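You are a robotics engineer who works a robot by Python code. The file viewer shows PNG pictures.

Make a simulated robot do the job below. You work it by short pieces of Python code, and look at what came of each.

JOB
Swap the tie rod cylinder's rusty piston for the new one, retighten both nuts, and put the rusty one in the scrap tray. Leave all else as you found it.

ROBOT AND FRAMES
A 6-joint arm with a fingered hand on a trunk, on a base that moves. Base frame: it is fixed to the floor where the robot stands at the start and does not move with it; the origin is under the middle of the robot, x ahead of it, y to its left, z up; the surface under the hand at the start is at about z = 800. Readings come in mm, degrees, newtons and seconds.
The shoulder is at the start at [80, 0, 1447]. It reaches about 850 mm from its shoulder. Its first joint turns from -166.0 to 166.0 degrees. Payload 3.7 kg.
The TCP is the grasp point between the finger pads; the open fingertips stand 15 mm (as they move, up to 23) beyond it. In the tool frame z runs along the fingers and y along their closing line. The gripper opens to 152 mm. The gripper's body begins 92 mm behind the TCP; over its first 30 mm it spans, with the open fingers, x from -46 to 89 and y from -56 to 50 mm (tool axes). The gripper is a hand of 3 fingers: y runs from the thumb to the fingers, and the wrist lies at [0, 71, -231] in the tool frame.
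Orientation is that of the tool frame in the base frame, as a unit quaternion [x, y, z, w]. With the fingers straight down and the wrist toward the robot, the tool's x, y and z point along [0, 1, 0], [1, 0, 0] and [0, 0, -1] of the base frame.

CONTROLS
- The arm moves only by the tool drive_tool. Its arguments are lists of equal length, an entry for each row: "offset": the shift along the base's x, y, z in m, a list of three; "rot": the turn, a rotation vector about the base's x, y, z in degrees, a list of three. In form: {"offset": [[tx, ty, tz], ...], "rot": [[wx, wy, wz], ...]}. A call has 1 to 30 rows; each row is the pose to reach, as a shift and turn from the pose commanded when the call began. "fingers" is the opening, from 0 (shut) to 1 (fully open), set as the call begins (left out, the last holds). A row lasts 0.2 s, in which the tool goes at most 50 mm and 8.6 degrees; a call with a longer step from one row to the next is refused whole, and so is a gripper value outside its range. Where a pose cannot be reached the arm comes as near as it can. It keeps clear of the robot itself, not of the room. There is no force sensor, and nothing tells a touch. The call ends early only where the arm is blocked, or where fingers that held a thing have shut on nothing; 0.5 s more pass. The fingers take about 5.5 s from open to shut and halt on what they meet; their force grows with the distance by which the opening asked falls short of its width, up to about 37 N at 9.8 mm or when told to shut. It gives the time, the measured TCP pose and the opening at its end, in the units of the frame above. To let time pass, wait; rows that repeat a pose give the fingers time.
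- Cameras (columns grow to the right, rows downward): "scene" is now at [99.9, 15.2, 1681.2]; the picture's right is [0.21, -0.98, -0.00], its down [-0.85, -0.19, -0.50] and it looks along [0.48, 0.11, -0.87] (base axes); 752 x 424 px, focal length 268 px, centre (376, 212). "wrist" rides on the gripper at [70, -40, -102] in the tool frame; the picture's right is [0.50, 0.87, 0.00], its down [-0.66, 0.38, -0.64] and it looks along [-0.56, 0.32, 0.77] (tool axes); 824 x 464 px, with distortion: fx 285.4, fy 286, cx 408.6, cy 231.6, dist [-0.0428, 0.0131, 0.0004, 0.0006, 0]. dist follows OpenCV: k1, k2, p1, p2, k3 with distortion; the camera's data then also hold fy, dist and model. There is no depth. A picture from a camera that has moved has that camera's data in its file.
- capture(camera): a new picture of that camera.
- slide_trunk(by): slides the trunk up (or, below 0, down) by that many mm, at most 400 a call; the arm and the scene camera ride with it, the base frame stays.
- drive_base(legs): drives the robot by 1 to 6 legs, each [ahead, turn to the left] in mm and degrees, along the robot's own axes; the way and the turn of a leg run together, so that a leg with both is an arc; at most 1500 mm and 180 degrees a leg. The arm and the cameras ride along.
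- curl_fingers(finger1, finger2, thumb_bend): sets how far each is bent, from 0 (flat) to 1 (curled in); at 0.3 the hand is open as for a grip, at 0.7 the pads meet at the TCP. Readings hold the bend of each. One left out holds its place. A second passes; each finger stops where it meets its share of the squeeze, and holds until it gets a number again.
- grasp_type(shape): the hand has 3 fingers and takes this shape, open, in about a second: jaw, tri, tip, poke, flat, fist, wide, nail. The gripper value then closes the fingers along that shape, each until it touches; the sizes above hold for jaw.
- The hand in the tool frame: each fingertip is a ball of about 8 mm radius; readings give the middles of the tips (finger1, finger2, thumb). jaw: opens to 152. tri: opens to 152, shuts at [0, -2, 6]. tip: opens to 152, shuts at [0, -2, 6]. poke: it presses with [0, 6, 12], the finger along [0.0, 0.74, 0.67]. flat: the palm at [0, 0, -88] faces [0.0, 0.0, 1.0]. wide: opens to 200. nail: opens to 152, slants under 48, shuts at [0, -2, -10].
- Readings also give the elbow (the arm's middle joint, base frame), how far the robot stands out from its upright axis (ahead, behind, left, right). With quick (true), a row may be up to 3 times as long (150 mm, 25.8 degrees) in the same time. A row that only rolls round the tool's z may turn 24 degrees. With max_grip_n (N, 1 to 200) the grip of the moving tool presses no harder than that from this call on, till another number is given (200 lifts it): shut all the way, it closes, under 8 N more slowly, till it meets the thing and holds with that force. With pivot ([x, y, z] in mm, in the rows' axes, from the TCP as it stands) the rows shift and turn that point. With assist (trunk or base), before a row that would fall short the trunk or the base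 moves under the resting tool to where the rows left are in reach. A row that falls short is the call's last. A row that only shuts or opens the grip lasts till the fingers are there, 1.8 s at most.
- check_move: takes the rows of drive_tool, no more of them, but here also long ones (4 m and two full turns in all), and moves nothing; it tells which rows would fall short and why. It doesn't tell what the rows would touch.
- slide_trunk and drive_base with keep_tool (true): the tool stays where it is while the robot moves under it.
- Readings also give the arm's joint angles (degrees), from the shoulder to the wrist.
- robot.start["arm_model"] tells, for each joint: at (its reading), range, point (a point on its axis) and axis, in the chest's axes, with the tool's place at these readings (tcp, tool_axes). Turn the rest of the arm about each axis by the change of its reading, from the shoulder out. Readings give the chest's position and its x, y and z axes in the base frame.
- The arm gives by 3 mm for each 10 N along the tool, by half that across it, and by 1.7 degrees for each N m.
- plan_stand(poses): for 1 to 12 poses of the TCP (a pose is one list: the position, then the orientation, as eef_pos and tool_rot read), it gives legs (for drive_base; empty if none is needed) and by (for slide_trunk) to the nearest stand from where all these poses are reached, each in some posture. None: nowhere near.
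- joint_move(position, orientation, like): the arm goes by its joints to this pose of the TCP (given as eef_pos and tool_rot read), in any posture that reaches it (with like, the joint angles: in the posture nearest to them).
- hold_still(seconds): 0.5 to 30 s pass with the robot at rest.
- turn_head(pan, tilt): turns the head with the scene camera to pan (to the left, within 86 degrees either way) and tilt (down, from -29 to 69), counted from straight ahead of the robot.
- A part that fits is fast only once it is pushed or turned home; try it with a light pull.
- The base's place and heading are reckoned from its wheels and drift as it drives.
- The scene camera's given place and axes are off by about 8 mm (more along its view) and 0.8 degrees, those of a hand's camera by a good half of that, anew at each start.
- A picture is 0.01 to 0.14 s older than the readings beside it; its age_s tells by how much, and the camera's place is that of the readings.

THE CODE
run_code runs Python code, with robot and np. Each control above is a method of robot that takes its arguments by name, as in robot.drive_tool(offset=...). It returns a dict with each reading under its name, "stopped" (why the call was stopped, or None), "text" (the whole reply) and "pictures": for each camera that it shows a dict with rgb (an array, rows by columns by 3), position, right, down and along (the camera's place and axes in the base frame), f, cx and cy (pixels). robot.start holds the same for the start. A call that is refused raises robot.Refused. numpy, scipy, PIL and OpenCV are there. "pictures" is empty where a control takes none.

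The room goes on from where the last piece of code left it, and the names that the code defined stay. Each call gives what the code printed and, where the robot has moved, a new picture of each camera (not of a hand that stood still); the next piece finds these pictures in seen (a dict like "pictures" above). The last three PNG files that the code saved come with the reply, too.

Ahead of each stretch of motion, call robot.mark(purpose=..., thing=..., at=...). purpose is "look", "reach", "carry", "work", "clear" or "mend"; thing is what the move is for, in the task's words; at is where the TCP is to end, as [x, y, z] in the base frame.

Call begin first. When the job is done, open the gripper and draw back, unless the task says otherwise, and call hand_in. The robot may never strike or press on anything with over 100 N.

Request:
begin()

```text
The code runs in /workdir/runs/start0.
clock: 0.0
eef_pos: [517.3, -138.3, 922.0]
tool_rot: [0.707, 0.707, 0.0, 0.0]
finger_gap: 151.6
shape: jaw
bend: [0.3, 0.3, 0.3]
fingertips: [[72.6, 42.4, 6.3], [-73.2, 41.9, 6.4], [0.0, -85.0, 6.5]]
joint angles: [15.2, 48.7, 0.0, 27.8, -10.7, -115.2, -16.4]
elbow: [350.5, -72.3, 1246.9]
trunk travel left (down, up): [-808.0, 32.0]
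robot x, y, heading: [-3.0, -1.2, -0.1]
stands out: [645.0, 268.0, 304.0, 304.0]
chest position: [0.1, 0.0, 1446.9]
chest axes: [[1.0, 0.0, 0.0], [0.0, 1.0, 0.0], [0.0, 0.0, 1.0]]
head pan, tilt: [12.3, 60.3]
at 0 s; pictures: scene, wrist
```

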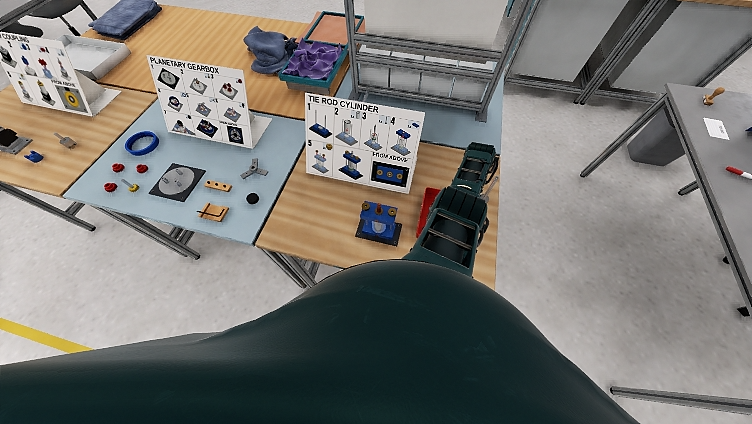

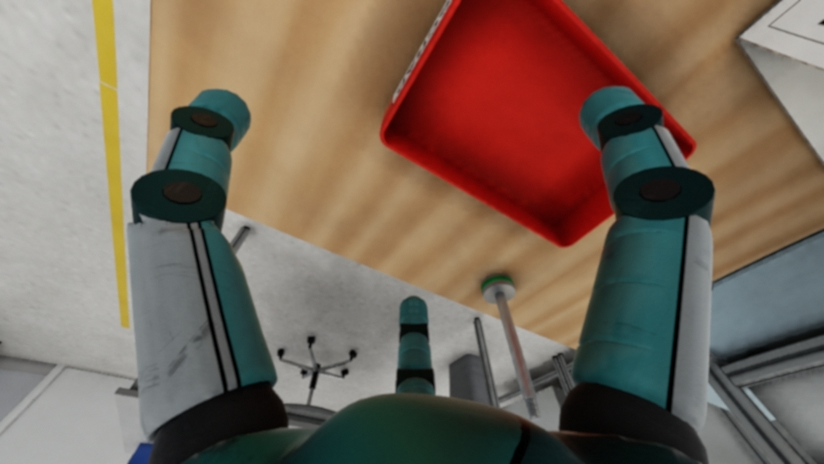

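```python
from PIL import Image
import cv2
s=robot.start
print(s.keys())
print(s['arm_model'])
for k,p in s['pictures'].items():
    print(k,{a:b for a,b in p.items() if a!='rgb'})
def crop(p,box,k,name):
    im=Image.fromarray(p['rgb'] if isinstance(p,dict) else p).crop(box)
    im.resize((im.width*k,im.height*k),Image.BICUBIC).save(name)
sc=s['pictures']['scene']
crop(sc,(295,85,435,200),8,'a.png')
crop(sc,(340,160,510,270),7,'b.png')
```

```text
dict_keys(['stopped', 'text', 'clock', 'eef_pos', 'tool_rot', 'finger_gap', 'shape', 'bend', 'fingertips', 'joint angles', 'elbow', 'trunk travel left (down, up)', 'robot x, y, heading', 'stands out', 'chest position', 'chest axes', 'head pan, tilt', 'pictures', 'arm_model'])
{'at': [15.2, 48.72, 0.0, 27.84, -10.73, -115.17, -16.36], 'range': [[-164.0, 164.0], [-66.0, 124.0], [0.0, 0.0], [2.0, 147.0], [-164.0, 164.0], [-115.0, 55.0], [-172.0, 172.0]], 'point': [[79.9, 0.1, 98.3], [79.9, 0.1, 0.1], [154.2, -20.1, -67.5], [349.8, -73.2, -198.7], [420.5, -92.5, -252.3], [587.6, -137.8, -293.7], [542.6, -137.8, -347.3]], 'axis': [[0.0, 0.0, -1.0], [-0.2621, -0.965, 0.0], [0.0, 0.0, 0.0], [-0.2621, -0.965, 0.0], [0.9386, -0.255, -0.2324], [-0.2158, -0.9595, 0.1812], [-0.6427, -0.0001, -0.7661]], 'slides': [False, False, False, False, False, False, False], 'tcp': [516.9, -137.9, -524.2], 'tool_axes': [[0.0, 1.0, -0.0001], [1.0, 0.0, 0.0001], [0.0001, -0.0001, -1.0]]}
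scene {'position': array([  99.9,   15.2, 1681.2]), 'right': array([ 2.136e-01, -9.769e-01, -1.000e-04]), 'down': array([-0.8483, -0.1854, -0.4961]), 'along': array([ 0.4846,  0.106 , -0.8683]), 'f': 268.3, 'cx': 376.0, 'cy': 212.0, 'age_s': 0.041}
wrist {'position': array([ 476.8,  -68.6, 1024.8]), 'right': array([ 8.658e-01,  5.004e-01, -2.000e-04]), 'down': array([ 0.3833, -0.6631,  0.643 ]), 'along': array([ 0.3216, -0.5568, -0.7658]), 'f': 285.4, 'cx': 408.6, 'cy': 231.6, 'fy': 286.0, 'dist': array([-0.0428,  0.0131,  0.0004,  0.0006,  0.    ]), 'model': 'radial', 'age_s': 0.023}
at 0 s; pictures: a.png, b.png
```

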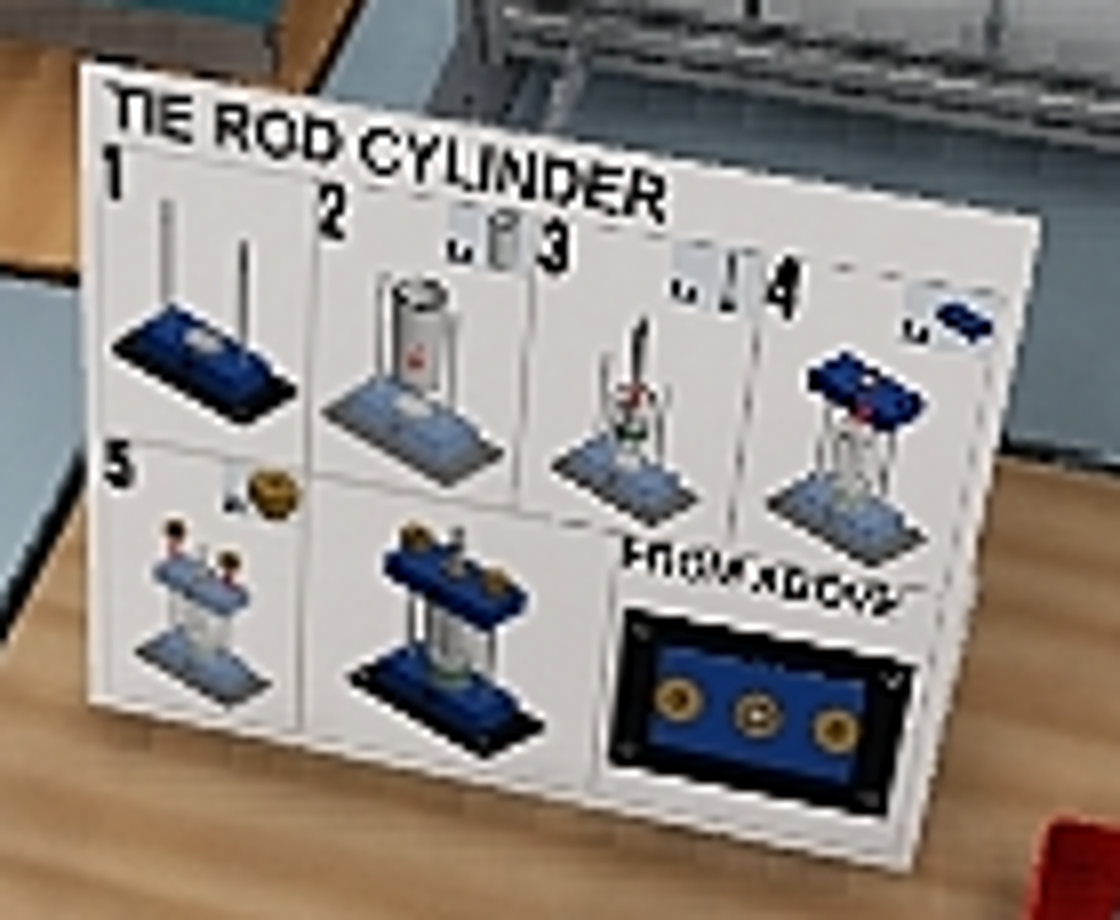

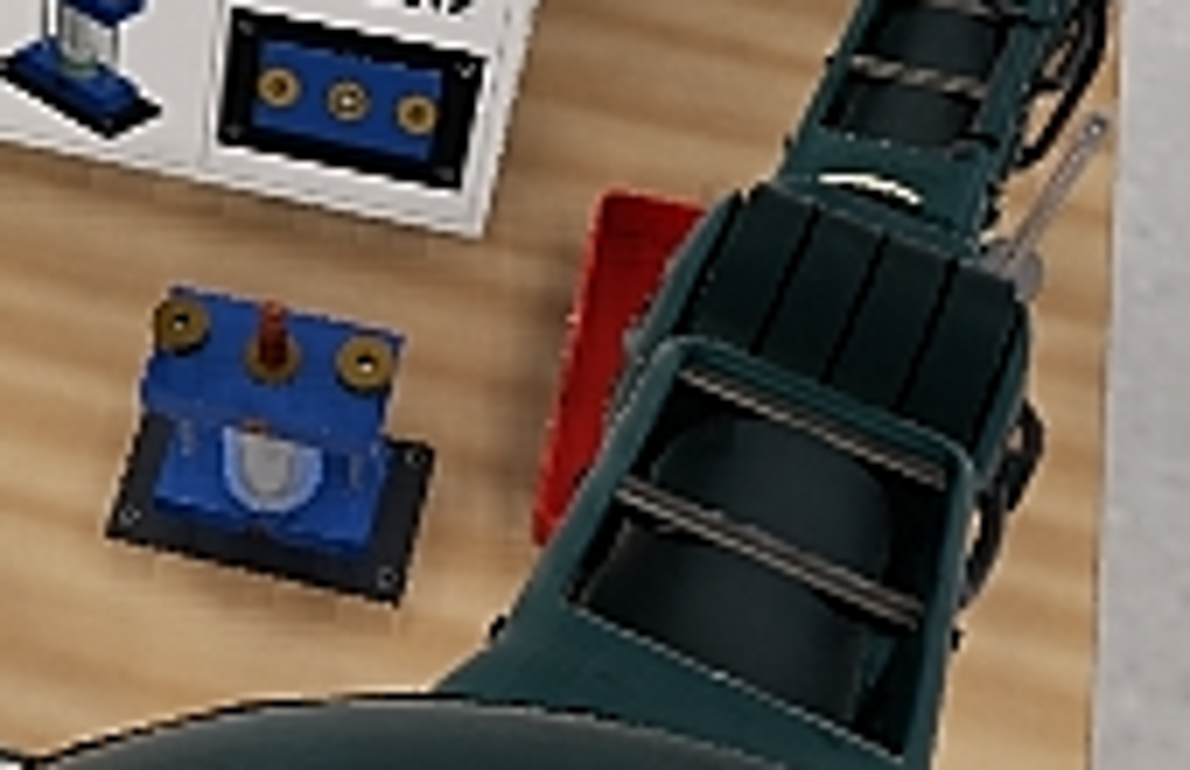

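```python
from scipy.spatial.transform import Rotation as R
from scipy.optimize import least_squares
np.set_printoptions(precision=2,suppress=True,linewidth=150)
def K(p): return np.array([[p['f'],0,p['cx']],[0,p.get('fy',p['f']),p['cy']],[0,0,1.]])
def ray(p,u,v):
    if 'dist' in p:
        x,y=cv2.undistortPointsIter(np.array([[[u,v]]],float),K(p),np.array(p['dist']),None,None,(3,50,1e-9))[0,0]
    else: x,y=(u-p['cx'])/p['f'],(v-p['cy'])/p['f']
    d=p['right']*x+p['down']*y+p['along']
    return np.array(p['position']),d/np.linalg.norm(d)
def onz(p,u,v,z):
    o,d=ray(p,u,v); return o+d*(z-o[2])/d[2]
def proj(p,P):
    P=np.atleast_2d(P)-p['position']
    c=np.stack([P@p['right'],P@p['down'],P@p['along']],1)
    return cv2.projectPoints(c.astype(float),np.zeros(3),np.zeros(3),K(p),np.array(p.get('dist',np.zeros(5)),float))[0][:,0]
def tri(obs):
    A=np.zeros((3,3));b=np.zeros(3)
    for p,u,v in obs:
        o,d=ray(p,u,v);M=np.eye(3)-np.outer(d,d);A+=M;b+=M@o
    X=np.linalg.solve(A,b)
    return X,[ (proj(p,X)[0]-[u,v]).round(1) for p,u,v in obs]
wr=s['pictures']['wrist']
def b2(u,v): return 340+u/7-.5,160+v/7-.5
for n,(u,v) in dict(bl=(107,535),br=(398,605),tr=(435,445),cardR=(480,238),trayFL=(605,195),trayNL=(535,540)).items():
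    print(n,onz(sc,*b2(u,v),800))
for z in (880,900,920):
  print(z,[onz(sc,*b2(u,v),z) for u,v in [(181,324),(272,357),(366,362)]])
print('table',[onz(sc,u,v,800) for u,v in [(256,245),(345,268),(496,280),(499,155),(305,141),(305,174)]])
try:
  print('tray',[onz(wr,u,v,825) for u,v in [(381,140),(565,247),(697,148)]])
  print('piston',onz(wr,497,285,805), tri([(wr,535,415),(sc,*b2(1098,124))]))
except Exception as e: print(e)
crop(wr,(440,250,600,440),6,'a.png')
```

```text
bl [478.49 176.18 800.  ]
br [472.37  23.18 800.  ]
tr [565.9   20.14 800.  ]
cardR [700.63  17.32 800.  ]
trayFL [744.95 -47.74 800.  ]
trayNL [522.69 -39.19 800.  ]
880 [array([563.5 , 154.57, 880.  ]), array([554.61, 106.34, 880.  ]), array([561.71,  60.55, 880.  ])]
900 [array([551.93, 151.09, 900.  ]), array([543.26, 104.06, 900.  ]), array([550.18,  59.42, 900.  ])]
920 [array([540.35, 147.61, 920.  ]), array([531.91, 101.79, 920.  ]), array([538.65,  58.29, 920.  ])]
table [array([369.9 , 508.42, 800.  ]), array([356.38, 178.57, 800.  ]), array([ 423.57, -319.8 ,  800.  ]), array([ 980.86, -334.14,  800.  ]), array([880.15, 509.7 , 800.  ]), array([705.27, 446.71, 800.  ])]
tray [array([ 500.21, -149.11,  825.  ]), array([ 701.52, -154.86,  825.  ]), array([707.37, -34.23, 825.  ])]
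piston [ 702.62 -247.6   805.  ] (array([ 740.15, -273.72,  932.22]), [array([3.5, 0.8]), array([0.5, 0.7])])
at 0 s; pictures: a.png
```

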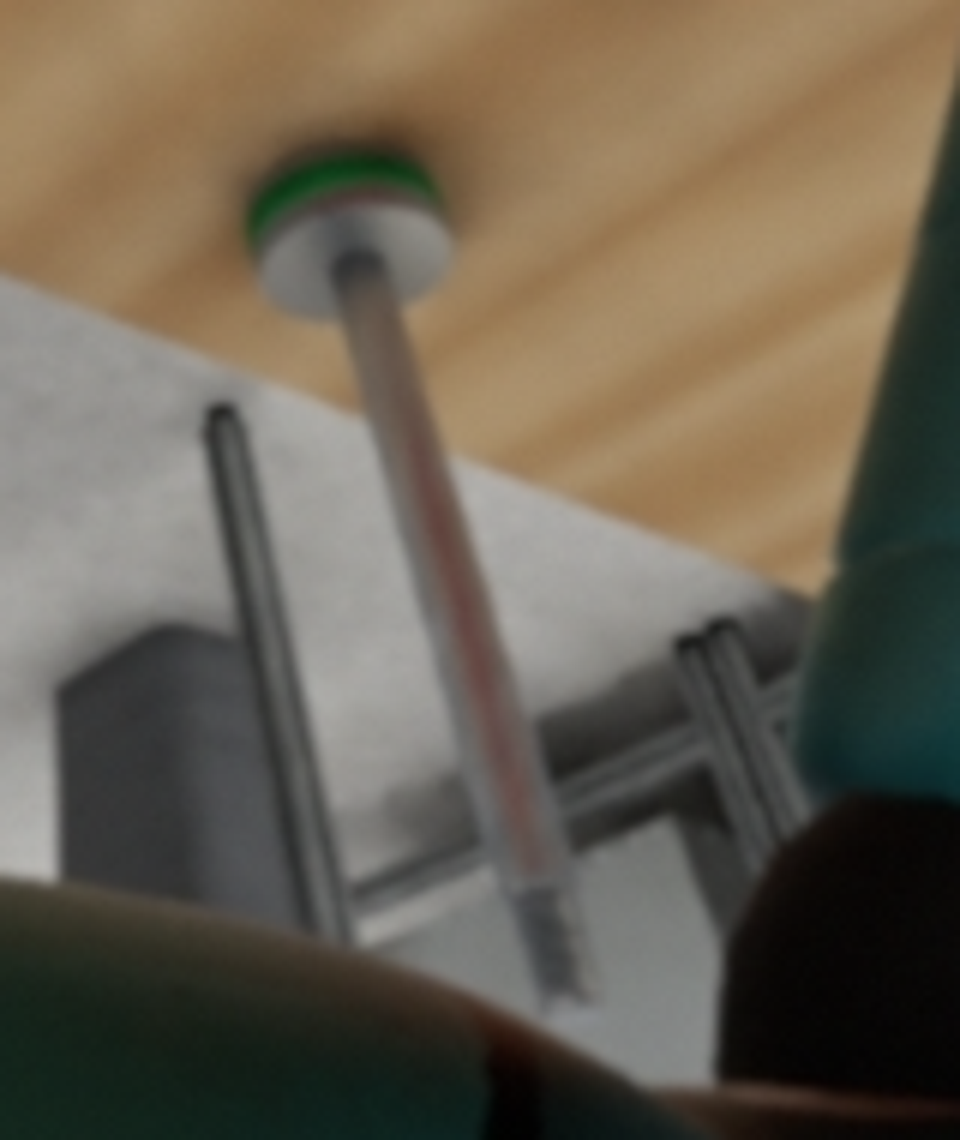

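```python
print('tray corner',tri([(wr,696,148),(sc,*b2(603,193))]))
print('piston head',tri([(wr,499,293),(sc,*b2(1010,272))]))
am=s['arm_model']
q0=np.array(am['at']);rng=np.array(am['range']);pts=np.array(am['point']);axs=np.array(am['axis'])
T0=np.array(am['tcp']);R0=np.array(am['tool_axes']).T
idx=[0,1,3,4,5,6]
def fk(q,full=False):
    Rm=np.eye(3);t=np.zeros(3);J=[]
    for i in idx:
        J.append(Rm@pts[i]+t)
        Ri=R.from_rotvec(axs[i]/np.linalg.norm(axs[i])*np.radians(q[i]-q0[i])).as_matrix()
        t=t+Rm@(pts[i]-Ri@pts[i]);Rm=Rm@Ri
    return (Rm@T0+t,Rm@R0,J) if full else (Rm@T0+t,Rm@R0)
RD=np.array([[0,1,0],[1,0,0],[0,0,-1.]])
def Ry(yaw): return R.from_euler('z',yaw,degrees=True).as_matrix()@RD
def ik(P,Rt,qi,chest=np.array([0,0,1446.9])):
    def f(x):
        q=np.zeros(7);q[idx]=x
        p,Rm=fk(q)
        return np.r_[p+chest-P,R.from_matrix(Rm@Rt.T).as_rotvec()*300]
    lo,hi=rng[idx,0],rng[idx,1]
    r=least_squares(f,np.clip(np.array(qi)[idx],lo+.01,hi-.01),bounds=(lo,hi))
    q=np.zeros(7);q[idx]=r.x
    return q,np.linalg.norm(r.fun)
for P in ([525,55,940],[525,145,940],[525,100,1050],[730,-265,940]):
  for dz in (0,-100):
    print(P,dz)
    for sg in (1,-1):
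        q=q0.copy()
        for yaw in range(0,181*sg,30*sg):
            q,e=ik(np.array(P),Ry(yaw),q,np.array([0,0,1446.9+dz]))
            print('  ',yaw,q.round(0),round(e,1))
```

```text
tray corner (array([732.39, -38.48, 809.68]), [array([-3. , 11.1]), array([-2.,  1.])])
piston head (array([ 756.11, -285.23,  772.51]), [array([3.4, 0.9]), array([0.5, 1.1])])
[525, 55, 940] 0
   0 [  -6.   53.    0.   21.    4. -115.    6.] 14.3
   30 [ -10.   51.    0.   25.  -14. -115.  -21.] 16.2
   60 [ -13.   39.    0.   49.  -31. -115.  -54.] 11.8
   90 [ -16.   29.    0.   69.  -40. -107.  -83.] 0.0
   120 [ -16.   22.    0.   81.  -39.  -91. -109.] 0.0
   150 [ -13.   17.    0.   89.  -27.  -76. -137.] 0.0
   180 [  -8.   14.    0.   93.   -6.  -68. -171.] 0.0
   0 [  -6.   53.    0.   21.    4. -115.    6.] 14.3
   -30 [  -2.   47.    0.   33.   22. -115.   36.] 17.4
   -60 [   1.   33.    0.   62.   37. -114.   69.] 0.0
   -90 [   2.   26.    0.   75.   41. -100.   95.] 0.0
   -120 [  1.  20.   0.  85.  34. -84. 122.] 0.0
   -150 [ -3.  15.   0.  92.  18. -71. 153.] 0.0
   -180 [ -1.  13.   0.  93.   8. -66. 172.] 57.3
[525, 55, 940] -100
   0 [  -6.   70.    0.    2.    4. -115.    7.] 45.8
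   30 [ -10.   70.    0.    2.  -14. -115.  -21.] 47.2
   60 [ -14.   70.    0.    2.  -29. -108.  -46.] 62.0
   90 [-16.  69.   0.   2. -38. -95. -70.] 85.7
   120 [-17.  69.   0.   2. -41. -79. -93.] 113.9
   150 [ -14.   69.    0.    2.  -34.  -62. -122.] 139.8
   180 [  -9.   69.    0.    2.   -8.  -49. -167.] 153.8
   0 [  -6.   70.    0.    2.    4. -115.    7.] 45.8
   -30 [  -2.   70.    0.    2.   21. -112.   33.] 52.7
   -60 [   1.   69.    0.    2.   34. -102.   57.] 72.1
   -90 [  2.  69.   0.   2.  41. -88.  80.] 98.6
   -120 [  2.  68.   0.   2.  40. -71. 105.] 126.7
   -150 [ -2.  69.   0.   2.  24. -54. 141.] 148.4
   -180 [ -2.  68.   0.   2.   9. -48. 172.] 162.0
[525, 145, 940] 0
   0 [ -16.   52.    0.   24.   11. -115.   17.] 1.4
   30 [ -20.   53.    0.   23.   -7. -115.  -11.] 0.7
   60 [-23.  61.   0.   2. -23. -98. -33.] 10.1
   90 [-26.  60.   0.   2. -35. -87. -54.] 30.0
   120 [-27.  59.   0.   2. -43. -72. -75.] 55.8
   150 [ -26.   58.    0.    2.  -44.  -54. -100.] 82.2
   180 [ -22.   58.    0.    2.  -27.  -36. -140.] 100.9
   0 [ -16.   52.    0.   24.   11. -115.   17.] 1.4
   -30 [-12.  61.   0.   2.  26. -96.  37.] 13.4
   -60 [-10.  60.   0.   2.  37. -85.  59.] 34.7
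   -90 [ -9.  59.   0.   2.  44. -69.  80.] 61.2
   -120 [-11.  58.   0.   2.  43. -50. 106.] 86.8
   -150 [-15.  58.   0.   2.  19. -33. 152.] 102.8
   -180 [-11.  56.   0.   2.  15. -27. 172.] 130.6
[525, 145, 940] -100
   0 [ -16.   71.    0.    2.   11. -115.   17.] 31.3
   30 [ -20.   71.    0.    2.   -7. -115.  -11.] 30.5
   60 [ -23.   71.    0.    2.  -24. -110.  -37.] 40.9
   90 [-26.  70.   0.   2. -36. -99. -61.] 61.9
   120 [-27.  69.   0.   2. -41. -84. -84.] 89.2
   150 [ -26.   69.    0.    2.  -38.  -66. -110.] 116.7
   180 [ -22.   69.    0.    2.  -20.  -51. -149.] 136.0
   0 [ -16.   71.    0.    2.   11. -115.   17.] 31.3
   -30 [ -12.   70.    0.    2.   27. -108.   42.] 44.3
   -60 [-10.  70.   0.   2.  37. -96.  66.] 67.0
   -90 [ -9.  69.   0.   2.  41. -80.  89.] 94.8
   -120 [-11.  69.   0.   2.  36. -63. 117.] 121.5
   -150 [-15.  69.   0.   2.  14. -49. 159.] 138.0
   -180 [-10.  68.   0.   2.  13. -45. 172.] 167.9
[525, 100, 1050] 0
   0 [ -11.   71.    0.    2.    8. -115.   12.] 44.2
   30 [ -15.   71.    0.    2.  -11. -115.  -16.] 44.1
   60 [ -19.   71.    0.    2.  -27. -110.  -42.] 55.2
   90 [-21.  70.   0.   2. -37. -98. -66.] 77.7
   120 [-22.  70.   0.   2. -41. -83. -89.] 105.6
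   150 [ -20.   70.    0.    2.  -36.  -65. -117.] 132.5
   180 [ -15.   70.    0.    2.  -14.  -52. -158.] 149.4
   0 [ -11.   71.    0.    2.    8. -115.   12.] 44.2
   -30 [  -7.   71.    0.    2.   24. -112.   39.] 52.4
   -60 [  -4.   71.    0.    2.   36. -100.   62.] 73.6
   -90 [ -3.  70.   0.   2.  41. -85.  85.] 101.0
   -120 [ -5.  70.   0.   2.  38. -68. 112.] 128.6
   -150 [ -9.  70.   0.   2.  19. -53. 150.] 147.8
   -180 [ -6.  69.   0.   2.  11. -48. 172.] 167.9
[525, 100, 1050] -100
   0 [ -12.   77.    0.    2.    9. -115.   15.] 102.2
   30 [ -14.   77.    0.    2.  -12. -115.  -20.] 99.8
   60 [ -17.   80.    0.    2.  -28. -115.  -50.] 80.3
   90 [ -21.   81.    0.    2.  -38. -108.  -74.] 96.0
   120 [-22.  81.   0.   2. -40. -93. -98.] 124.1
   150 [ -20.   82.    0.    2.  -32.  -77. -125.] 150.7
   180 [ -15.   82.    0.    2.  -12.  -66. -162.] 167.0
   0 [ -12.   77.    0.    2.    9. -115.   15.] 102.2
   -30 [  -9.   79.    0.    2.   26. -115.   46.] 82.2
   -60 [  -5.   81.    0.    2.   37. -110.   70.] 91.8
   -90 [ -4.  81.   0.   2.  40. -95.  94.] 119.5
   -120 [ -5.  81.   0.   2.  34. -79. 121.] 146.9
   -150 [ -9.  82.   0.   2.  16. -67. 156.] 165.4
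   -180 [ -6.  81.   0.   2.   9. -63. 172.] 187.9
[730, -265, 940] 0
   0 [ 20.  63.   0.  14. -13. -96. -19.] 165.1
   30 [ 18.  62.   0.  14. -29. -87. -43.] 150.9
   60 [ 17.  61.   0.  14. -39. -73. -65.] 128.8
   90 [ 17.  60.   0.  14. -44. -57. -87.] 103.8
   120 [  19.   59.    0.   14.  -39.  -39. -115.] 82.6
   150 [  21.   59.    0.   14.  -11.  -27. -163.] 71.8
   180 [  17.   62.    0.    2.  -19.  -15. -172.] 118.7
   0 [ 20.  63.   0.  14. -13. -96. -19.] 165.1
   -30 [ 23.  63.   0.  14.   5. -97.   7.] 168.0
   -60 [ 25.  63.   0.  14.  22. -92.  32.] 159.0
   -90 [ 27.  62.   0.  14.  35. -80.  55.] 140.2
   -120 [ 27.  61.   0.  14.  43. -65.  77.] 115.9
   -150 [ 26.  60.   0.  14.  43. -48. 101.] 92.0
   -180 [ 24.  59.   0.  14.  28. -31. 137.] 75.4
[730, -265, 940] -100
   0 [  20.   71.    0.   14.  -14. -105.  -21.] 141.4
   30 [ 18.  70.   0.  14. -29. -96. -47.] 126.1
   60 [ 17.  69.   0.  14. -39. -82. -71.] 102.4
   90 [ 17.  68.   0.  14. -41. -65. -94.] 75.6
   120 [  19.   68.    0.   14.  -33.  -49. -123.] 52.7
   150 [  21.   68.    0.   14.   -9.  -38. -166.] 41.0
   180 [  16.   70.    0.    2.  -17.  -26. -172.] 114.4
   0 [  20.   71.    0.   14.  -14. -105.  -21.] 141.4
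   -30 [  23.   71.    0.   14.    5. -107.    8.] 144.5
   -60 [  25.   70.    0.   14.   22. -101.   35.] 134.9
   -90 [ 27.  70.   0.  14.  35. -89.  60.] 114.6
   -120 [ 28.  69.   0.  14.  41. -73.  83.] 88.5
   -150 [ 27.  68.   0.  14.  39. -56. 108.] 62.8
   -180 [ 24.  68.   0.  14.  23. -41. 144.] 44.9
at 0 s; pictures: none, as the robot has not moved
```

```python
def ikm(P,yaw,dz=0):
    best=None
    for qi in ([0,25,0,75,-30*np.sign(yaw),-90,-yaw*.9],[0,45,0,40,-30*np.sign(yaw),-70,-yaw*.9]):
        q,e=ik(np.array(P,float),Ry(yaw),qi,np.array([0,0,1446.9+dz]))
        if best is None or e<best[1]-1e-3: best=(q,e)
    return best
for P,ys in (([510,62,945],(50,60,70,90,130)),([510,155,945],(110,150,185,190)),([510,110,1110],(90,120,150,180)),([510,60,1030],(70,90,120)),([705,-250,950],(120,140,150,160)),([500,300,820],(90,120,180)),([450,230,815],(60,90,120,180))):
    for y in ys:
        q,e=ikm(P,y);print(P,y,q.round(0),round(e,1))
cmd=dict(p=np.array(s['eef_pos'],float),R=RD.copy())
last=s
def rows(wps,step=35,astep=8,roll=None):
    # wps: list of (pos,yaw or matrix); straight pieces between
    p0,R0_=cmd['p'],cmd['R'];off=[];rot=[];pa,Ra=p0,R0_
    for w in wps:
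        pb=np.array(w[0],float);Rb=Ry(w[1]) if np.isscalar(w[1]) else w[1]
        st=w[2] if len(w)>2 else step
        rv=R.from_matrix(Rb@Ra.T).as_rotvec()
        n=max(1,int(np.ceil(np.linalg.norm(pb-pa)/st-1e-6)),int(np.ceil(np.degrees(np.linalg.norm(rv))/astep-1e-6)))
        for i in range(1,n+1):
            off.append(((pa+(pb-pa)*i/n-p0)/1000).tolist())
            rot.append(R.from_matrix(R.from_rotvec(rv*i/n).as_matrix()@Ra@R0_.T).as_rotvec(degrees=True).tolist())
        pa,Ra=pb,Rb
    return off,rot,pa,Ra
def yawof(r):
    M=R.from_quat(r['tool_rot']).as_matrix()@RD.T
    y=np.degrees(np.arctan2(M[1,0],M[0,0]))
    return y+360 if y<-100 else y
def show(r):
    z=R.from_quat(r['tool_rot']).as_matrix()[:,2]
    print('t',r['clock'],'pos',r['eef_pos'],'yaw %.1f'%yawof(r),'tilt',np.degrees(z[:2]).round(1),'gap',r['finger_gap'],'bend',r['bend'],'stop',r['stopped'])
def chk(wps,**k):
    off,rot,_,_=rows(wps,**k);print(len(off),robot.check_move(offset=off,rot=rot)['text'])
def go(wps,step=35,astep=8,quiet=False,**k):
    global last
    off,rot,pa,Ra=rows(wps,step,astep)
    r=robot.drive_tool(offset=off,rot=rot,**k);last=r
    cmd['p'],cmd['R']=pa,Ra
    if r['stopped']: print(r['text'])
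    if not quiet: show(r)
    return r
chk([([530,-125,945],40),([520,-70,1010],75),([510,20,1035],90)])
```

```text
[510, 62, 945] 50 [ -13.   45.    0.   36.  -25. -115.  -41.] 30.1
[510, 62, 945] 60 [ -14.   39.    0.   49.  -31. -115.  -53.] 25.8
[510, 62, 945] 70 [ -15.   33.    0.   62.  -36. -115.  -65.] 14.3
[510, 62, 945] 90 [ -17.   27.    0.   74.  -41. -110.  -84.] 0.0
[510, 62, 945] 130 [ -17.   18.    0.   88.  -36.  -89. -118.] 0.0
[510, 155, 945] 110 [ -29.   29.    0.   70.  -41. -103.  -90.] 0.0
[510, 155, 945] 150 [ -27.   21.    0.   85.  -33.  -82. -125.] 0.0
[510, 155, 945] 185 [ -22.   16.    0.   92.  -12.  -70. -162.] 0.0
[510, 155, 945] 190 [ -22.   16.    0.   92.   -8.  -69. -168.] 0.0
[510, 110, 1110] 90 [ -21.   39.    0.   78.  -47. -115.  -97.] 87.7
[510, 110, 1110] 120 [ -23.   33.    0.   99.  -46. -115. -125.] 19.0
[510, 110, 1110] 150 [ -21.   29.    0.  110.  -32. -108. -147.] 0.0
[510, 110, 1110] 180 [ -17.   27.    0.  115.  -11. -102. -169.] 0.0
[510, 60, 1030] 70 [ -14.   45.    0.   50.  -37. -115.  -70.] 71.5
[510, 60, 1030] 90 [ -16.   30.    0.   84.  -44. -115.  -95.] 30.7
[510, 60, 1030] 120 [ -17.   24.    0.   98.  -41. -107. -121.] 0.0
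[705, -250, 950] 120 [  18.   60.    0.   14.  -38.  -42. -116.] 56.7
[705, -250, 950] 140 [  20.   59.    0.   14.  -23.  -32. -145.] 47.5
[705, -250, 950] 150 [  21.   59.    0.   14.  -11.  -29. -163.] 45.2
[705, -250, 950] 160 [  20.   61.    0.   10.   -8.  -26. -172.] 49.7
[500, 300, 820] 90 [-41.  48.   0.  14. -29. -83. -40.] 64.4
[500, 300, 820] 120 [-43.  46.   0.  14. -41. -71. -59.] 43.9
[500, 300, 820] 180 [ -41.   43.    0.   14.  -48.  -34. -104.] 0.3
[450, 230, 815] 60 [-36.  45.   0.  14. -15. -93. -20.] 26.9
[450, 230, 815] 90 [-39.  44.   0.  14. -30. -84. -41.] 13.2
[450, 230, 815] 120 [-41.  33.   0.  33. -40. -79. -67.] 0.0
[450, 230, 815] 180 [ -38.   16.    0.   64.  -31.  -50. -129.] 0.0
13 would fall short: row 2, 3, 4, 6, 7, 8, 9, 10, 11, 12, 13 (row 2: joint 5 at its end (1 is at the shoulder); short by 4.0 mm and 4.0 degrees; no clear posture reaches the last pose from here; it does with the tool turned by [0.0, -15.0, 0.0] degrees about the base axes; with assist the robot looks for a place from which the rows are in reach)
fingertips at the last pose, as now bent (base frame): [[437.0, 62.0, 1030.0], [583.0, 62.0, 1030.0], [510.0, -64.0, 1030.0]]
at 0 s; pictures: scene, wrist
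```

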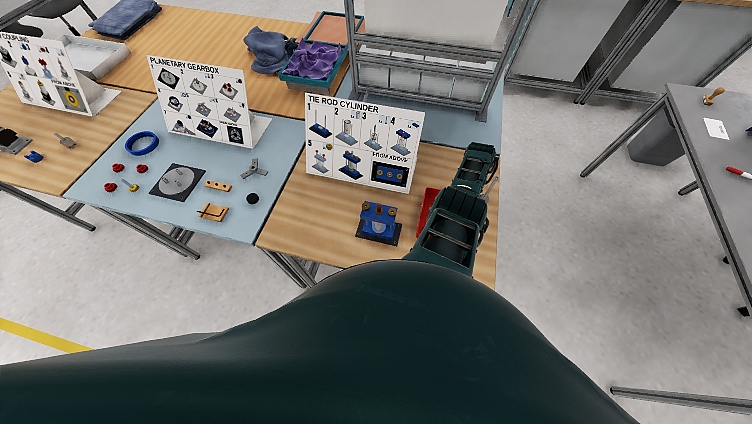

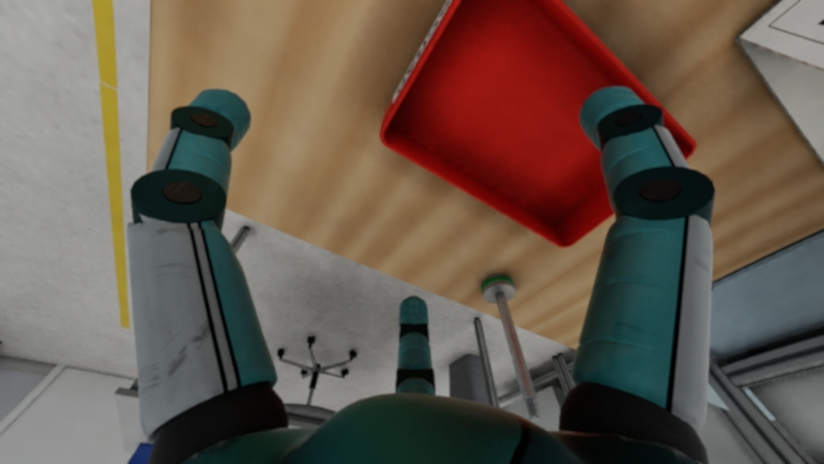

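```python
print(ikm([522,-133,931],16))
for dz in (0,30):
  for y in (0,30,50,60,70,80,90,100,110,120,130):
    zs=[]
    for xy in ([540,-130],[510,62],[510,155]):
        lo,hi=860,1200
        for _ in range(7):
            m=(lo+hi)/2
            q,e=ikm(xy+[m],y,dz)
            if e<.3 or q[5]>-114.5: lo=m
            else: hi=m
        zs.append(round(lo))
    print(dz,y,zs)
chk([([540,-130,922],40),([540,-110,935],70),([525,-60,1000],105),([500,10,1040],125)])
```

```text
(array([  12.57,   47.2 ,    0.  ,   32.54,  -19.82, -115.  ,  -31.3 ]), np.float64(2.930056383358617))
0 0 [1035, 1011, 1030]
0 30 [1096, 1022, 1022]
0 50 [974, 1059, 1046]
0 60 [998, 1088, 1067]
0 70 [1033, 924, 1096]
0 80 [1070, 948, 942]
0 90 [1110, 980, 964]
0 100 [1144, 1017, 993]
0 110 [1171, 1054, 1030]
0 120 [1192, 1091, 1067]
0 130 [1197, 1118, 1104]
30 0 [1065, 1041, 1059]
30 30 [980, 1054, 1051]
30 50 [1003, 1091, 1075]
30 60 [1027, 937, 1099]
30 70 [1062, 953, 958]
30 80 [1099, 980, 972]
30 90 [1139, 1009, 993]
30 100 [1173, 1046, 1022]
30 110 [1197, 1086, 1059]
30 120 [1197, 1120, 1096]
30 130 [1197, 1150, 1134]
17 every row is in reach
fingertips at the last pose, as now bent (base frame): [[416.0, 3.0, 1035.0], [535.0, 87.0, 1035.0], [548.0, -58.0, 1035.0]]
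at 0 s; pictures: scene, wrist
```

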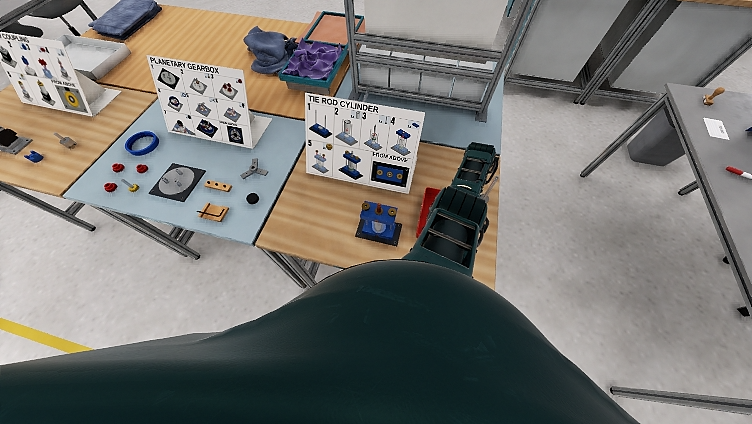

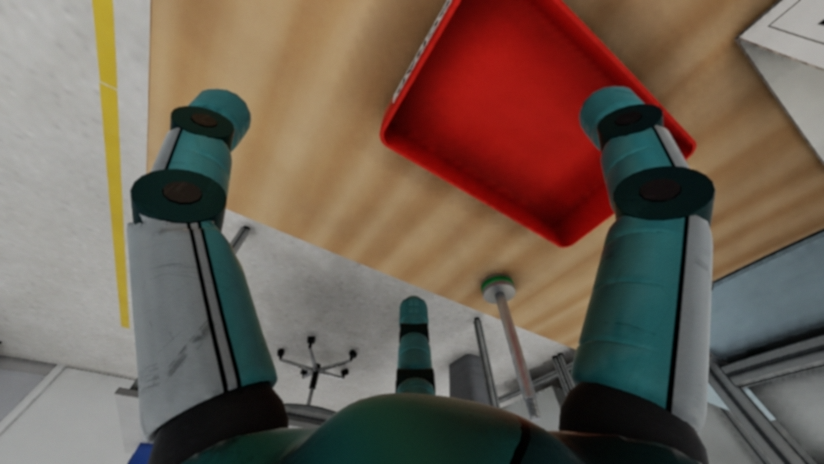

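```python
robot.mark(purpose='reach',thing='right nut',at=[520,-40,1005])
r=go([([540,-130,922],40),([540,-110,935],70),([520,-40,1005],108)],fingers=0.6)
V={}
V[1]=r['pictures']
print(r['text'])
crop(V[1]['scene'],(340,160,510,270),7,'b.png')
```

```text
t 3.2 pos [518.1, -40.0, 1004.8] yaw 107.9 tilt [ 0.2 -0.1] gap 91.5 bend [0.46, 0.46, 0.46] stop None
clock: 3.2
eef_pos: [518.1, -40.0, 1004.8]
tool_rot: [-0.156, 0.988, -0.001, 0.002]
finger_gap: 91.5
shape: jaw
bend: [0.46, 0.46, 0.46]
fingertips: [[47.2, 27.1, 5.9], [-47.2, 26.3, 6.4], [-0.2, -54.0, 6.7]]
joint angles: [-4.0, 23.6, 0.0, 93.4, -39.8, -102.0, -117.8]
elbow: [247.4, 12.1, 1147.2]
joints allow a turn about the tool's z of: [20.0, -60.0]
trunk travel left (down, up): [-808.0, 32.0]
robot x, y, heading: [-3.0, -1.2, -0.1]
stands out: [582.0, 268.0, 304.0, 304.0]
chest position: [-0.4, 0.4, 1446.9]
chest axes: [[1.0, 0.0, 0.0003], [0.0, 1.0, -0.0003], [-0.0003, 0.0003, 1.0]]
head pan, tilt: [12.3, 60.3]
Traceback (most recent call last):
  File "code6", line 7, in <module>
    crop(V[1]['scene'],(340,160,510,270),7,'b.png')
         ~~~~^^^^^^^^^
KeyError: 'scene'
at 3 s; pictures: scene, wrist
```

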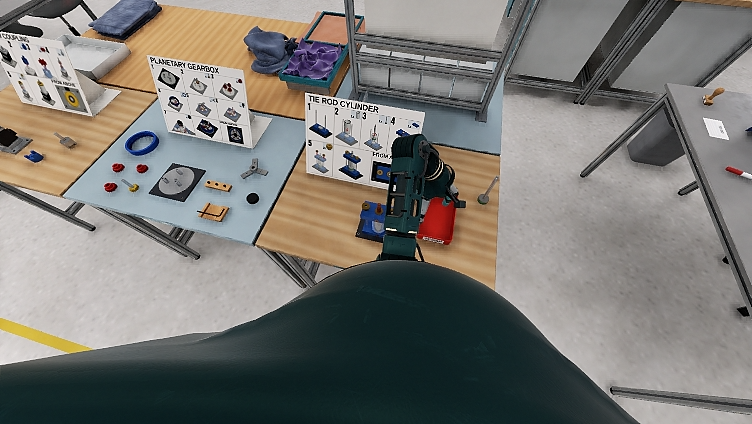

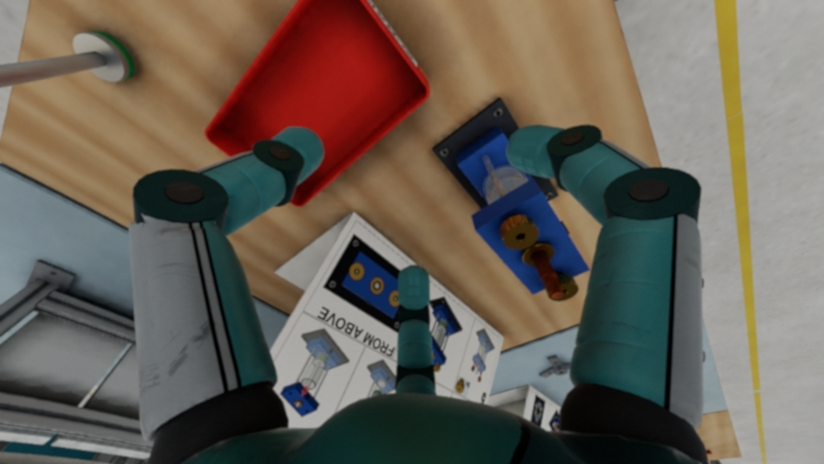

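```python
V[1]=dict(seen)
from PIL import ImageDraw
def zoom(p,box,k,name,pts=None,lines=None,gamma=0.75,grid=10):
    a=(255*(p['rgb']/255.)**gamma).astype(np.uint8)
    im=Image.fromarray(a).crop(box);im=im.resize((im.width*k,im.height*k),Image.BICUBIC)
    d=ImageDraw.Draw(im)
    f=lambda u,v:((u-box[0]+.5)*k,(v-box[1]+.5)*k)
    for u in range(-(-box[0]//grid)*grid,box[2],grid):
        x=f(u,0)[0];d.line([x,0,x,6],fill='yellow');d.text((x-8,7),str(u),fill='yellow')
    for v in range(-(-box[1]//grid)*grid,box[3],grid):
        y=f(0,v)[1];d.line([0,y,6,y],fill='yellow');d.text((8,y-5),str(v),fill='yellow')
    if pts is not None:
        for u,v in proj(p,np.array(pts,float)):
            x,y=f(u,v);d.ellipse([x-2,y-2,x+2,y+2],fill='magenta')
    for L in (lines or []):
        d.line([f(u,v) for u,v in proj(p,np.array(L,float))],fill=(0,255,0))
    im.save(name)
    return lambda x,y:(box[0]+x/k-.5,box[1]+y/k-.5)
za=zoom(V[1]['wrist'],(420,90,610,310),5,'a.png')
zb=zoom(V[1]['wrist'],(270,205,510,425),5,'b.png')
zc=zoom(V[1]['scene'],(400,160,510,260),9,'c.png')
w1=V[1]['wrist']
print(tri([(wr,381,140),(w1,296,0)]))
print('trayFR',tri([(wr,565,246),(w1,206,133)]))
print('trayFL',tri([(wr,696,148),(w1,299,206)]))
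print('card corner',tri([(wr,739,39),(w1,354,212)]))
print('piston',tri([(wr,499,294),(w1,102,58)]))
```

```text
(array([ 507.35, -139.76,  871.39]), [array([12. , 23.7]), array([22.5, -5.2])])
trayFR (array([ 692.89, -155.77,  828.34]), [array([-5.4,  0.7]), array([1.9, 4.7])])
trayFL (array([683.32, -41.51, 844.1 ]), [array([-6.6,  3.3]), array([2.2, 2.5])])
card corner (array([650.83,   9.9 , 830.69]), [array([-4.3,  3.6]), array([1.3, 1.1])])
piston (array([ 714.45, -262.82,  803.23]), [array([-3.3, -0.2]), array([1.6, 4.8])])
at 3 s; pictures: a.png, b.png, c.png
```

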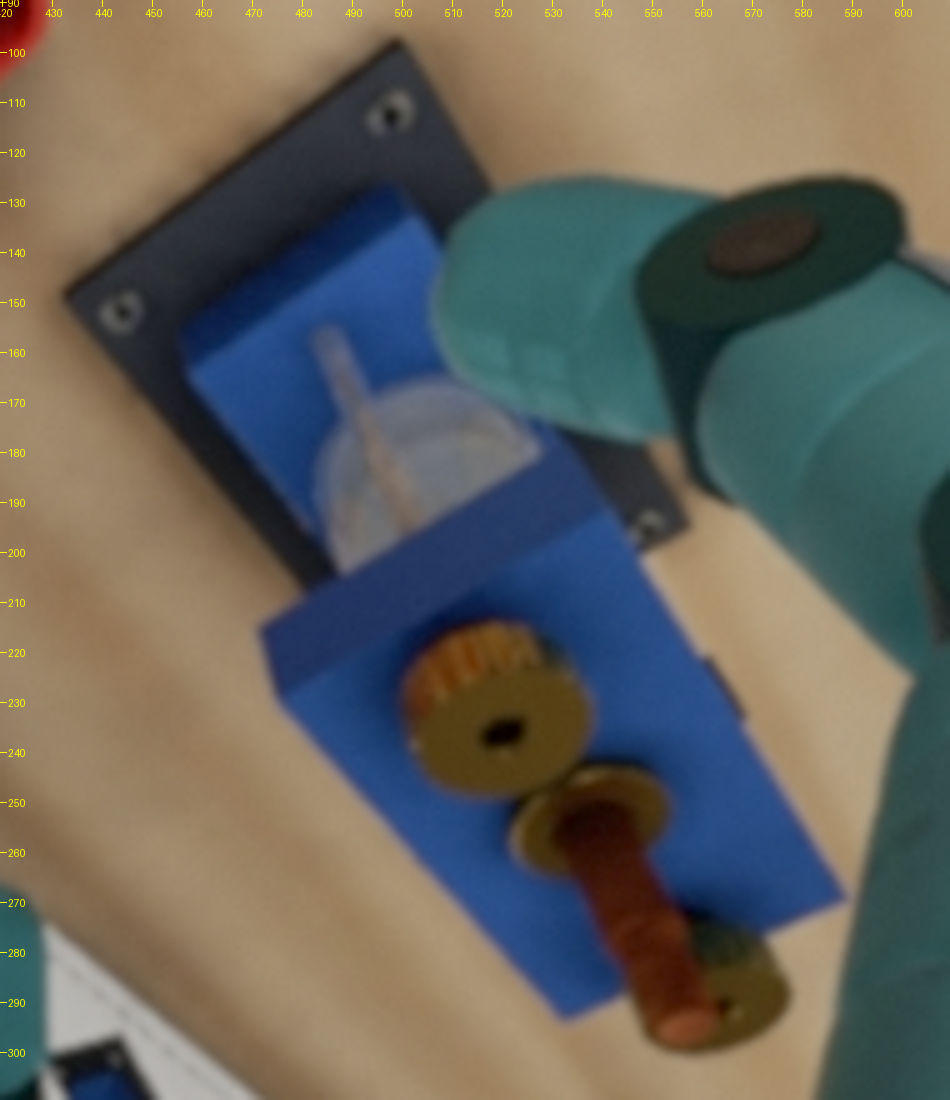

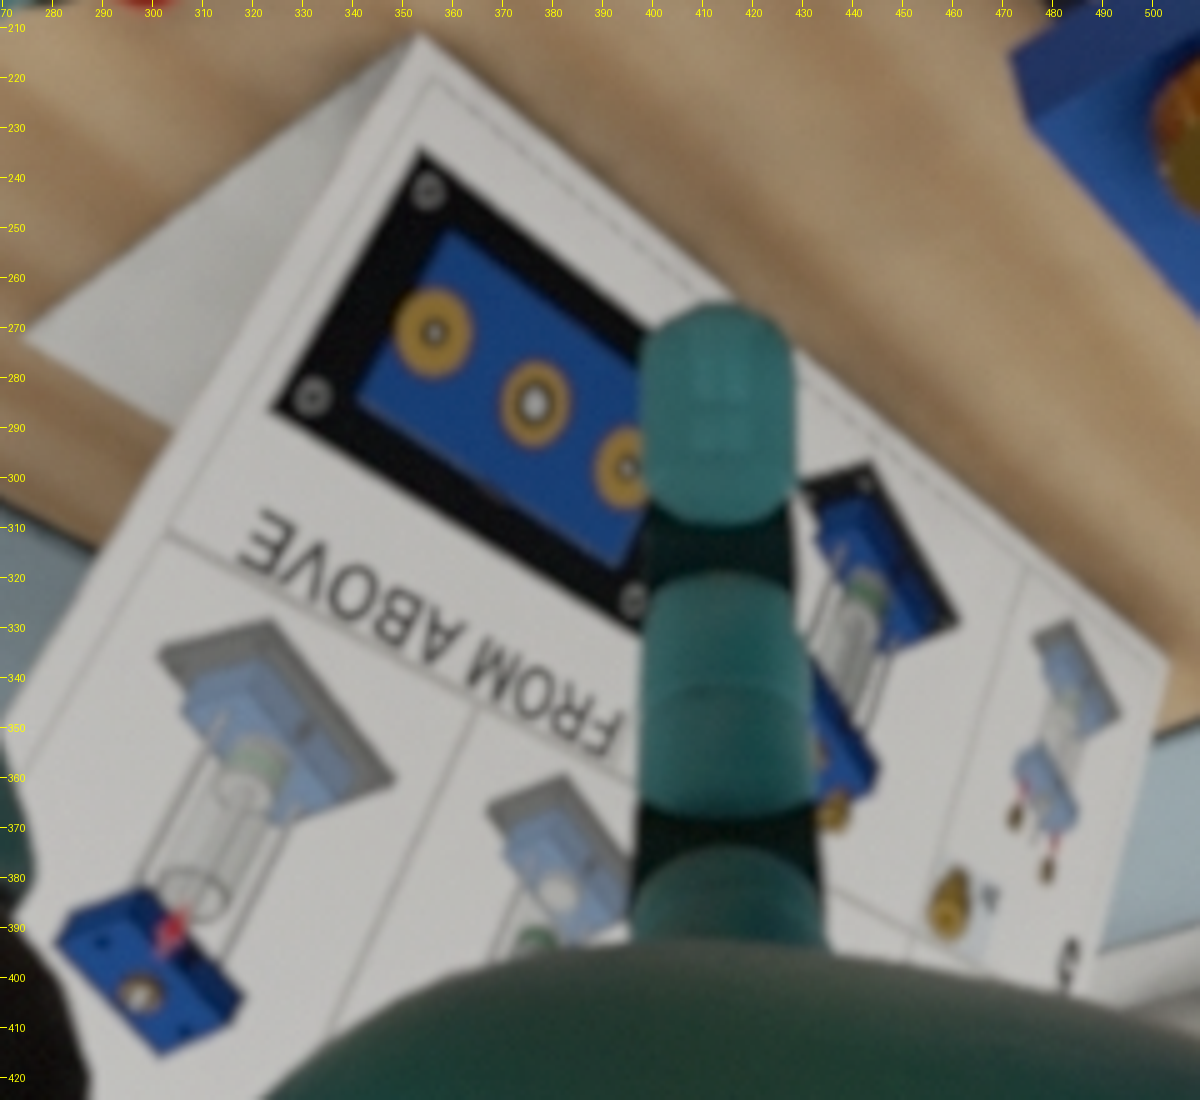

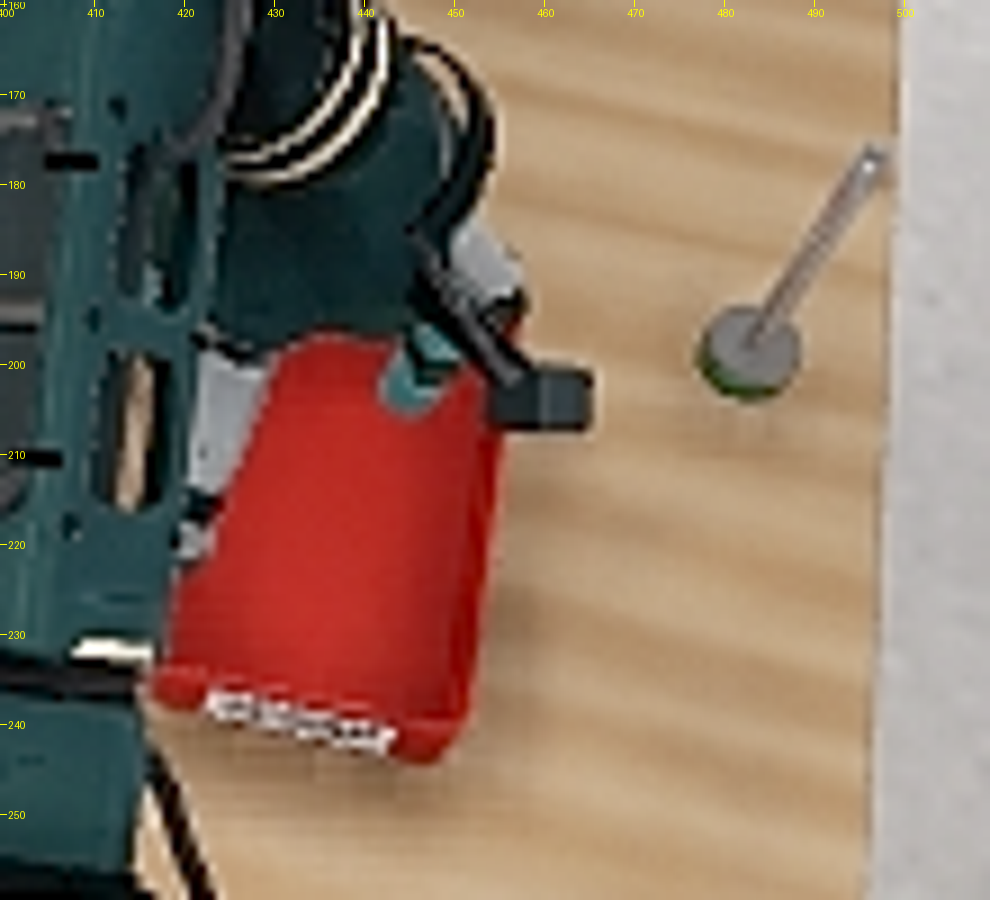

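```python
o1=dict(nutR=(503,733),nutL=(722,1005),rod=(690,1026),capFR=(279,702),capNR=(611,510),capNL=(848,899),capFL=(566,1022),capFRb=(259,631),
 blkFR=(189,376),blkNR=(415,215),boltFR=(121,313),boltNR=(391,115),boltNL=(648,527),tieR=(325,338))
o1={k:za(*v) for k,v in o1.items()}
os_=dict(nutL=(181,324),nutR=(366,362),rod=(274,308),boltNL=(129,516),boltNR=(386,577),boltFR=(416,458),capFL=(174,287),capFR=(406,334))
os_={k:b2(*v) for k,v in os_.items()}
for k in os_: print(k,tri([(w1,*o1[k]),(sc,*os_[k])]))
print({a:b for a,b in w1.items() if a!='rgb'})
```

```text
nutL (array([504.36, 137.03, 962.07]), [array([-6. , 10.5]), array([0.2, 3.3])])
nutR (array([501.51,  52.19, 965.7 ]), [array([-6.1, 13. ]), array([0.5, 3.2])])
rod (array([503.89,  95.21, 990.59]), [array([-7.5, 12.8]), array([0.1, 3.5])])
boltNL (array([471.4 , 158.05, 823.17]), [array([-2.9,  8.1]), array([0.9, 2.8])])
boltNR (array([464.59,  25.89, 836.05]), [array([-0.9,  8.4]), array([1.2, 1.8])])
boltFR (array([528.7 ,  23.14, 837.15]), [array([-1.7,  8.6]), array([1. , 2.3])])
capFL (array([533.15, 148.49, 944.08]), [array([-5.6,  9.3]), array([-0. ,  3.3])])
capFR (array([527.12,  38.44, 951.3 ]), [array([-6.2, 12.6]), array([0.3, 3.3])])
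{'position': array([ 463.6,  -98.3, 1109.9]), 'right': array([-0.74,  0.67, -0.  ]), 'down': array([0.51, 0.57, 0.64]), 'along': array([ 0.43,  0.48, -0.77]), 'f': 285.4, 'cx': 408.6, 'cy': 231.6, 'fy': 286.0, 'dist': array([-0.04,  0.01,  0.  ,  0.  ,  0.  ]), 'model': 'radial', 'age_s': 0.041}
at 3 s; pictures: none, as the robot has not moved
```

```python
r=robot.capture(camera='wrist');print(r['text']);print(r.keys())
p=r['pictures']['wrist'];np.set_printoptions(precision=4);print({a:b for a,b in p.items() if a!='rgb'})
def camR(p): return np.stack([p['right'],p['down'],p['along']],1)
Rs=R.from_quat(s['tool_rot']).as_matrix()
print(Rs.T@camR(wr), Rs.T@(wr['position']-s['eef_pos']))
Rs=R.from_quat(last['tool_rot']).as_matrix()
print(Rs.T@camR(p), Rs.T@(p['position']-last['eef_pos']))
np.set_printoptions(precision=2)
```

```text
taken
dict_keys(['stopped', 'text', 'taken', 'pictures'])
{'position': array([ 463.6,  -98.3, 1109.9]), 'right': array([-0.7412,  0.6712, -0.0047]), 'down': array([0.5113, 0.5691, 0.644 ]), 'along': array([ 0.4349,  0.4751, -0.765 ]), 'f': 285.4, 'cx': 408.6, 'cy': 231.6, 'fy': 286.0, 'dist': array([-0.0428,  0.0131,  0.0004,  0.0006,  0.    ]), 'model': 'radial', 'age_s': 0.041}
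[[ 0.5004 -0.6631 -0.5568]
 [ 0.8658  0.3833  0.3216]
 [ 0.0002 -0.643   0.7658]] [  69.7  -40.5 -102.8]
[[ 0.4983 -0.6641 -0.5573]
 [ 0.8669  0.3822  0.32  ]
 [ 0.0006 -0.6426  0.7662]] [  69.4287  -38.9452 -105.2524]
at 3 s; pictures: none, as the robot has not moved
```

```python
robot.mark(purpose='reach',thing='right nut',at=[505,50,1020])
r=robot.slide_trunk(by=30);show(r);cmd['p']=cmd['p']+[0,0,30]
r=go([([505,50,1020],108)],fingers=0.33,step=25)
CT=np.array([69.7,-40.3,-102.5]);CR=np.array([[0.5,-0.6634,-0.5567],[0.866,0.383,0.3214],[0,-0.6428,0.766]])
def tcp_of(p):
    Rt=camR(p)@CR.T
    return p['position']-Rt@CT,Rt
def snap():
    p=robot.capture(camera='wrist')['pictures']['wrist']
    t,Rt=tcp_of(p);M=Rt@RD.T
    print('settled',t,'yaw %.1f'%(np.degrees(np.arctan2(M[1,0],M[0,0]))%360),'tilt',np.degrees(Rt[:2,2]),'cmd',cmd['p'])
    return p
```

```text
t 4.2 pos [518.3, -39.7, 1034.4] yaw 107.8 tilt [ 0.1 -0.1] gap 91.5 bend [0.46, 0.46, 0.46] stop None
t 5.6 pos [504.6, 51.3, 1021.9] yaw 107.9 tilt [ 0.1 -0.2] gap 49.6 bend [0.58, 0.58, 0.57] stop None
at 6 s; pictures: scene, wrist
```

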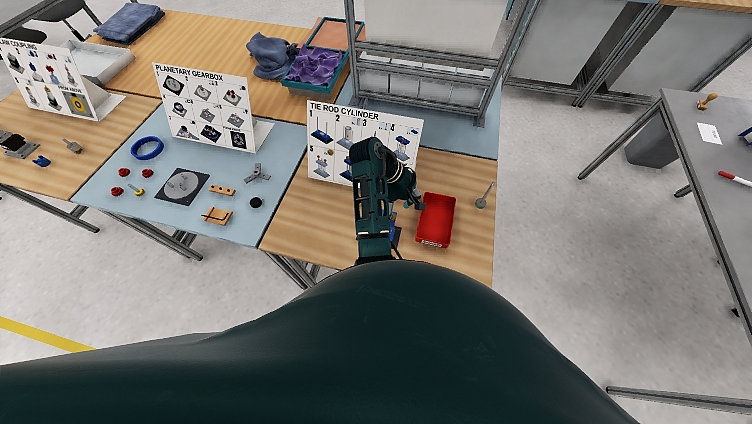

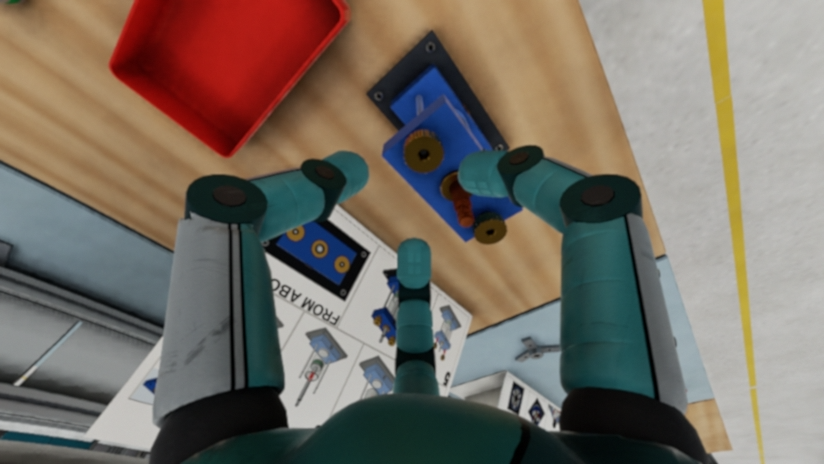

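```python
w2=snap();V[2]=dict(seen);print(last['fingertips'])
za=zoom(w2,(355,20,535,250),5,'a.png')
t,Rt=tcp_of(w2)
tips=[t+Rt@np.array(f) for f in last['fingertips']]
zb=zoom(w2,(300,120,550,300),4,'b.png',pts=tips)
```

```text
settled [ 503.88   50.29 1021.02] yaw 107.9 tilt [ 0.33 -0.19] cmd [ 505.   50. 1020.]
[[28.5, 15.6, 5.7], [-28.3, 16.4, 6.2], [0.1, -33.5, 6.7]]
at 6 s; pictures: a.png, b.png
```

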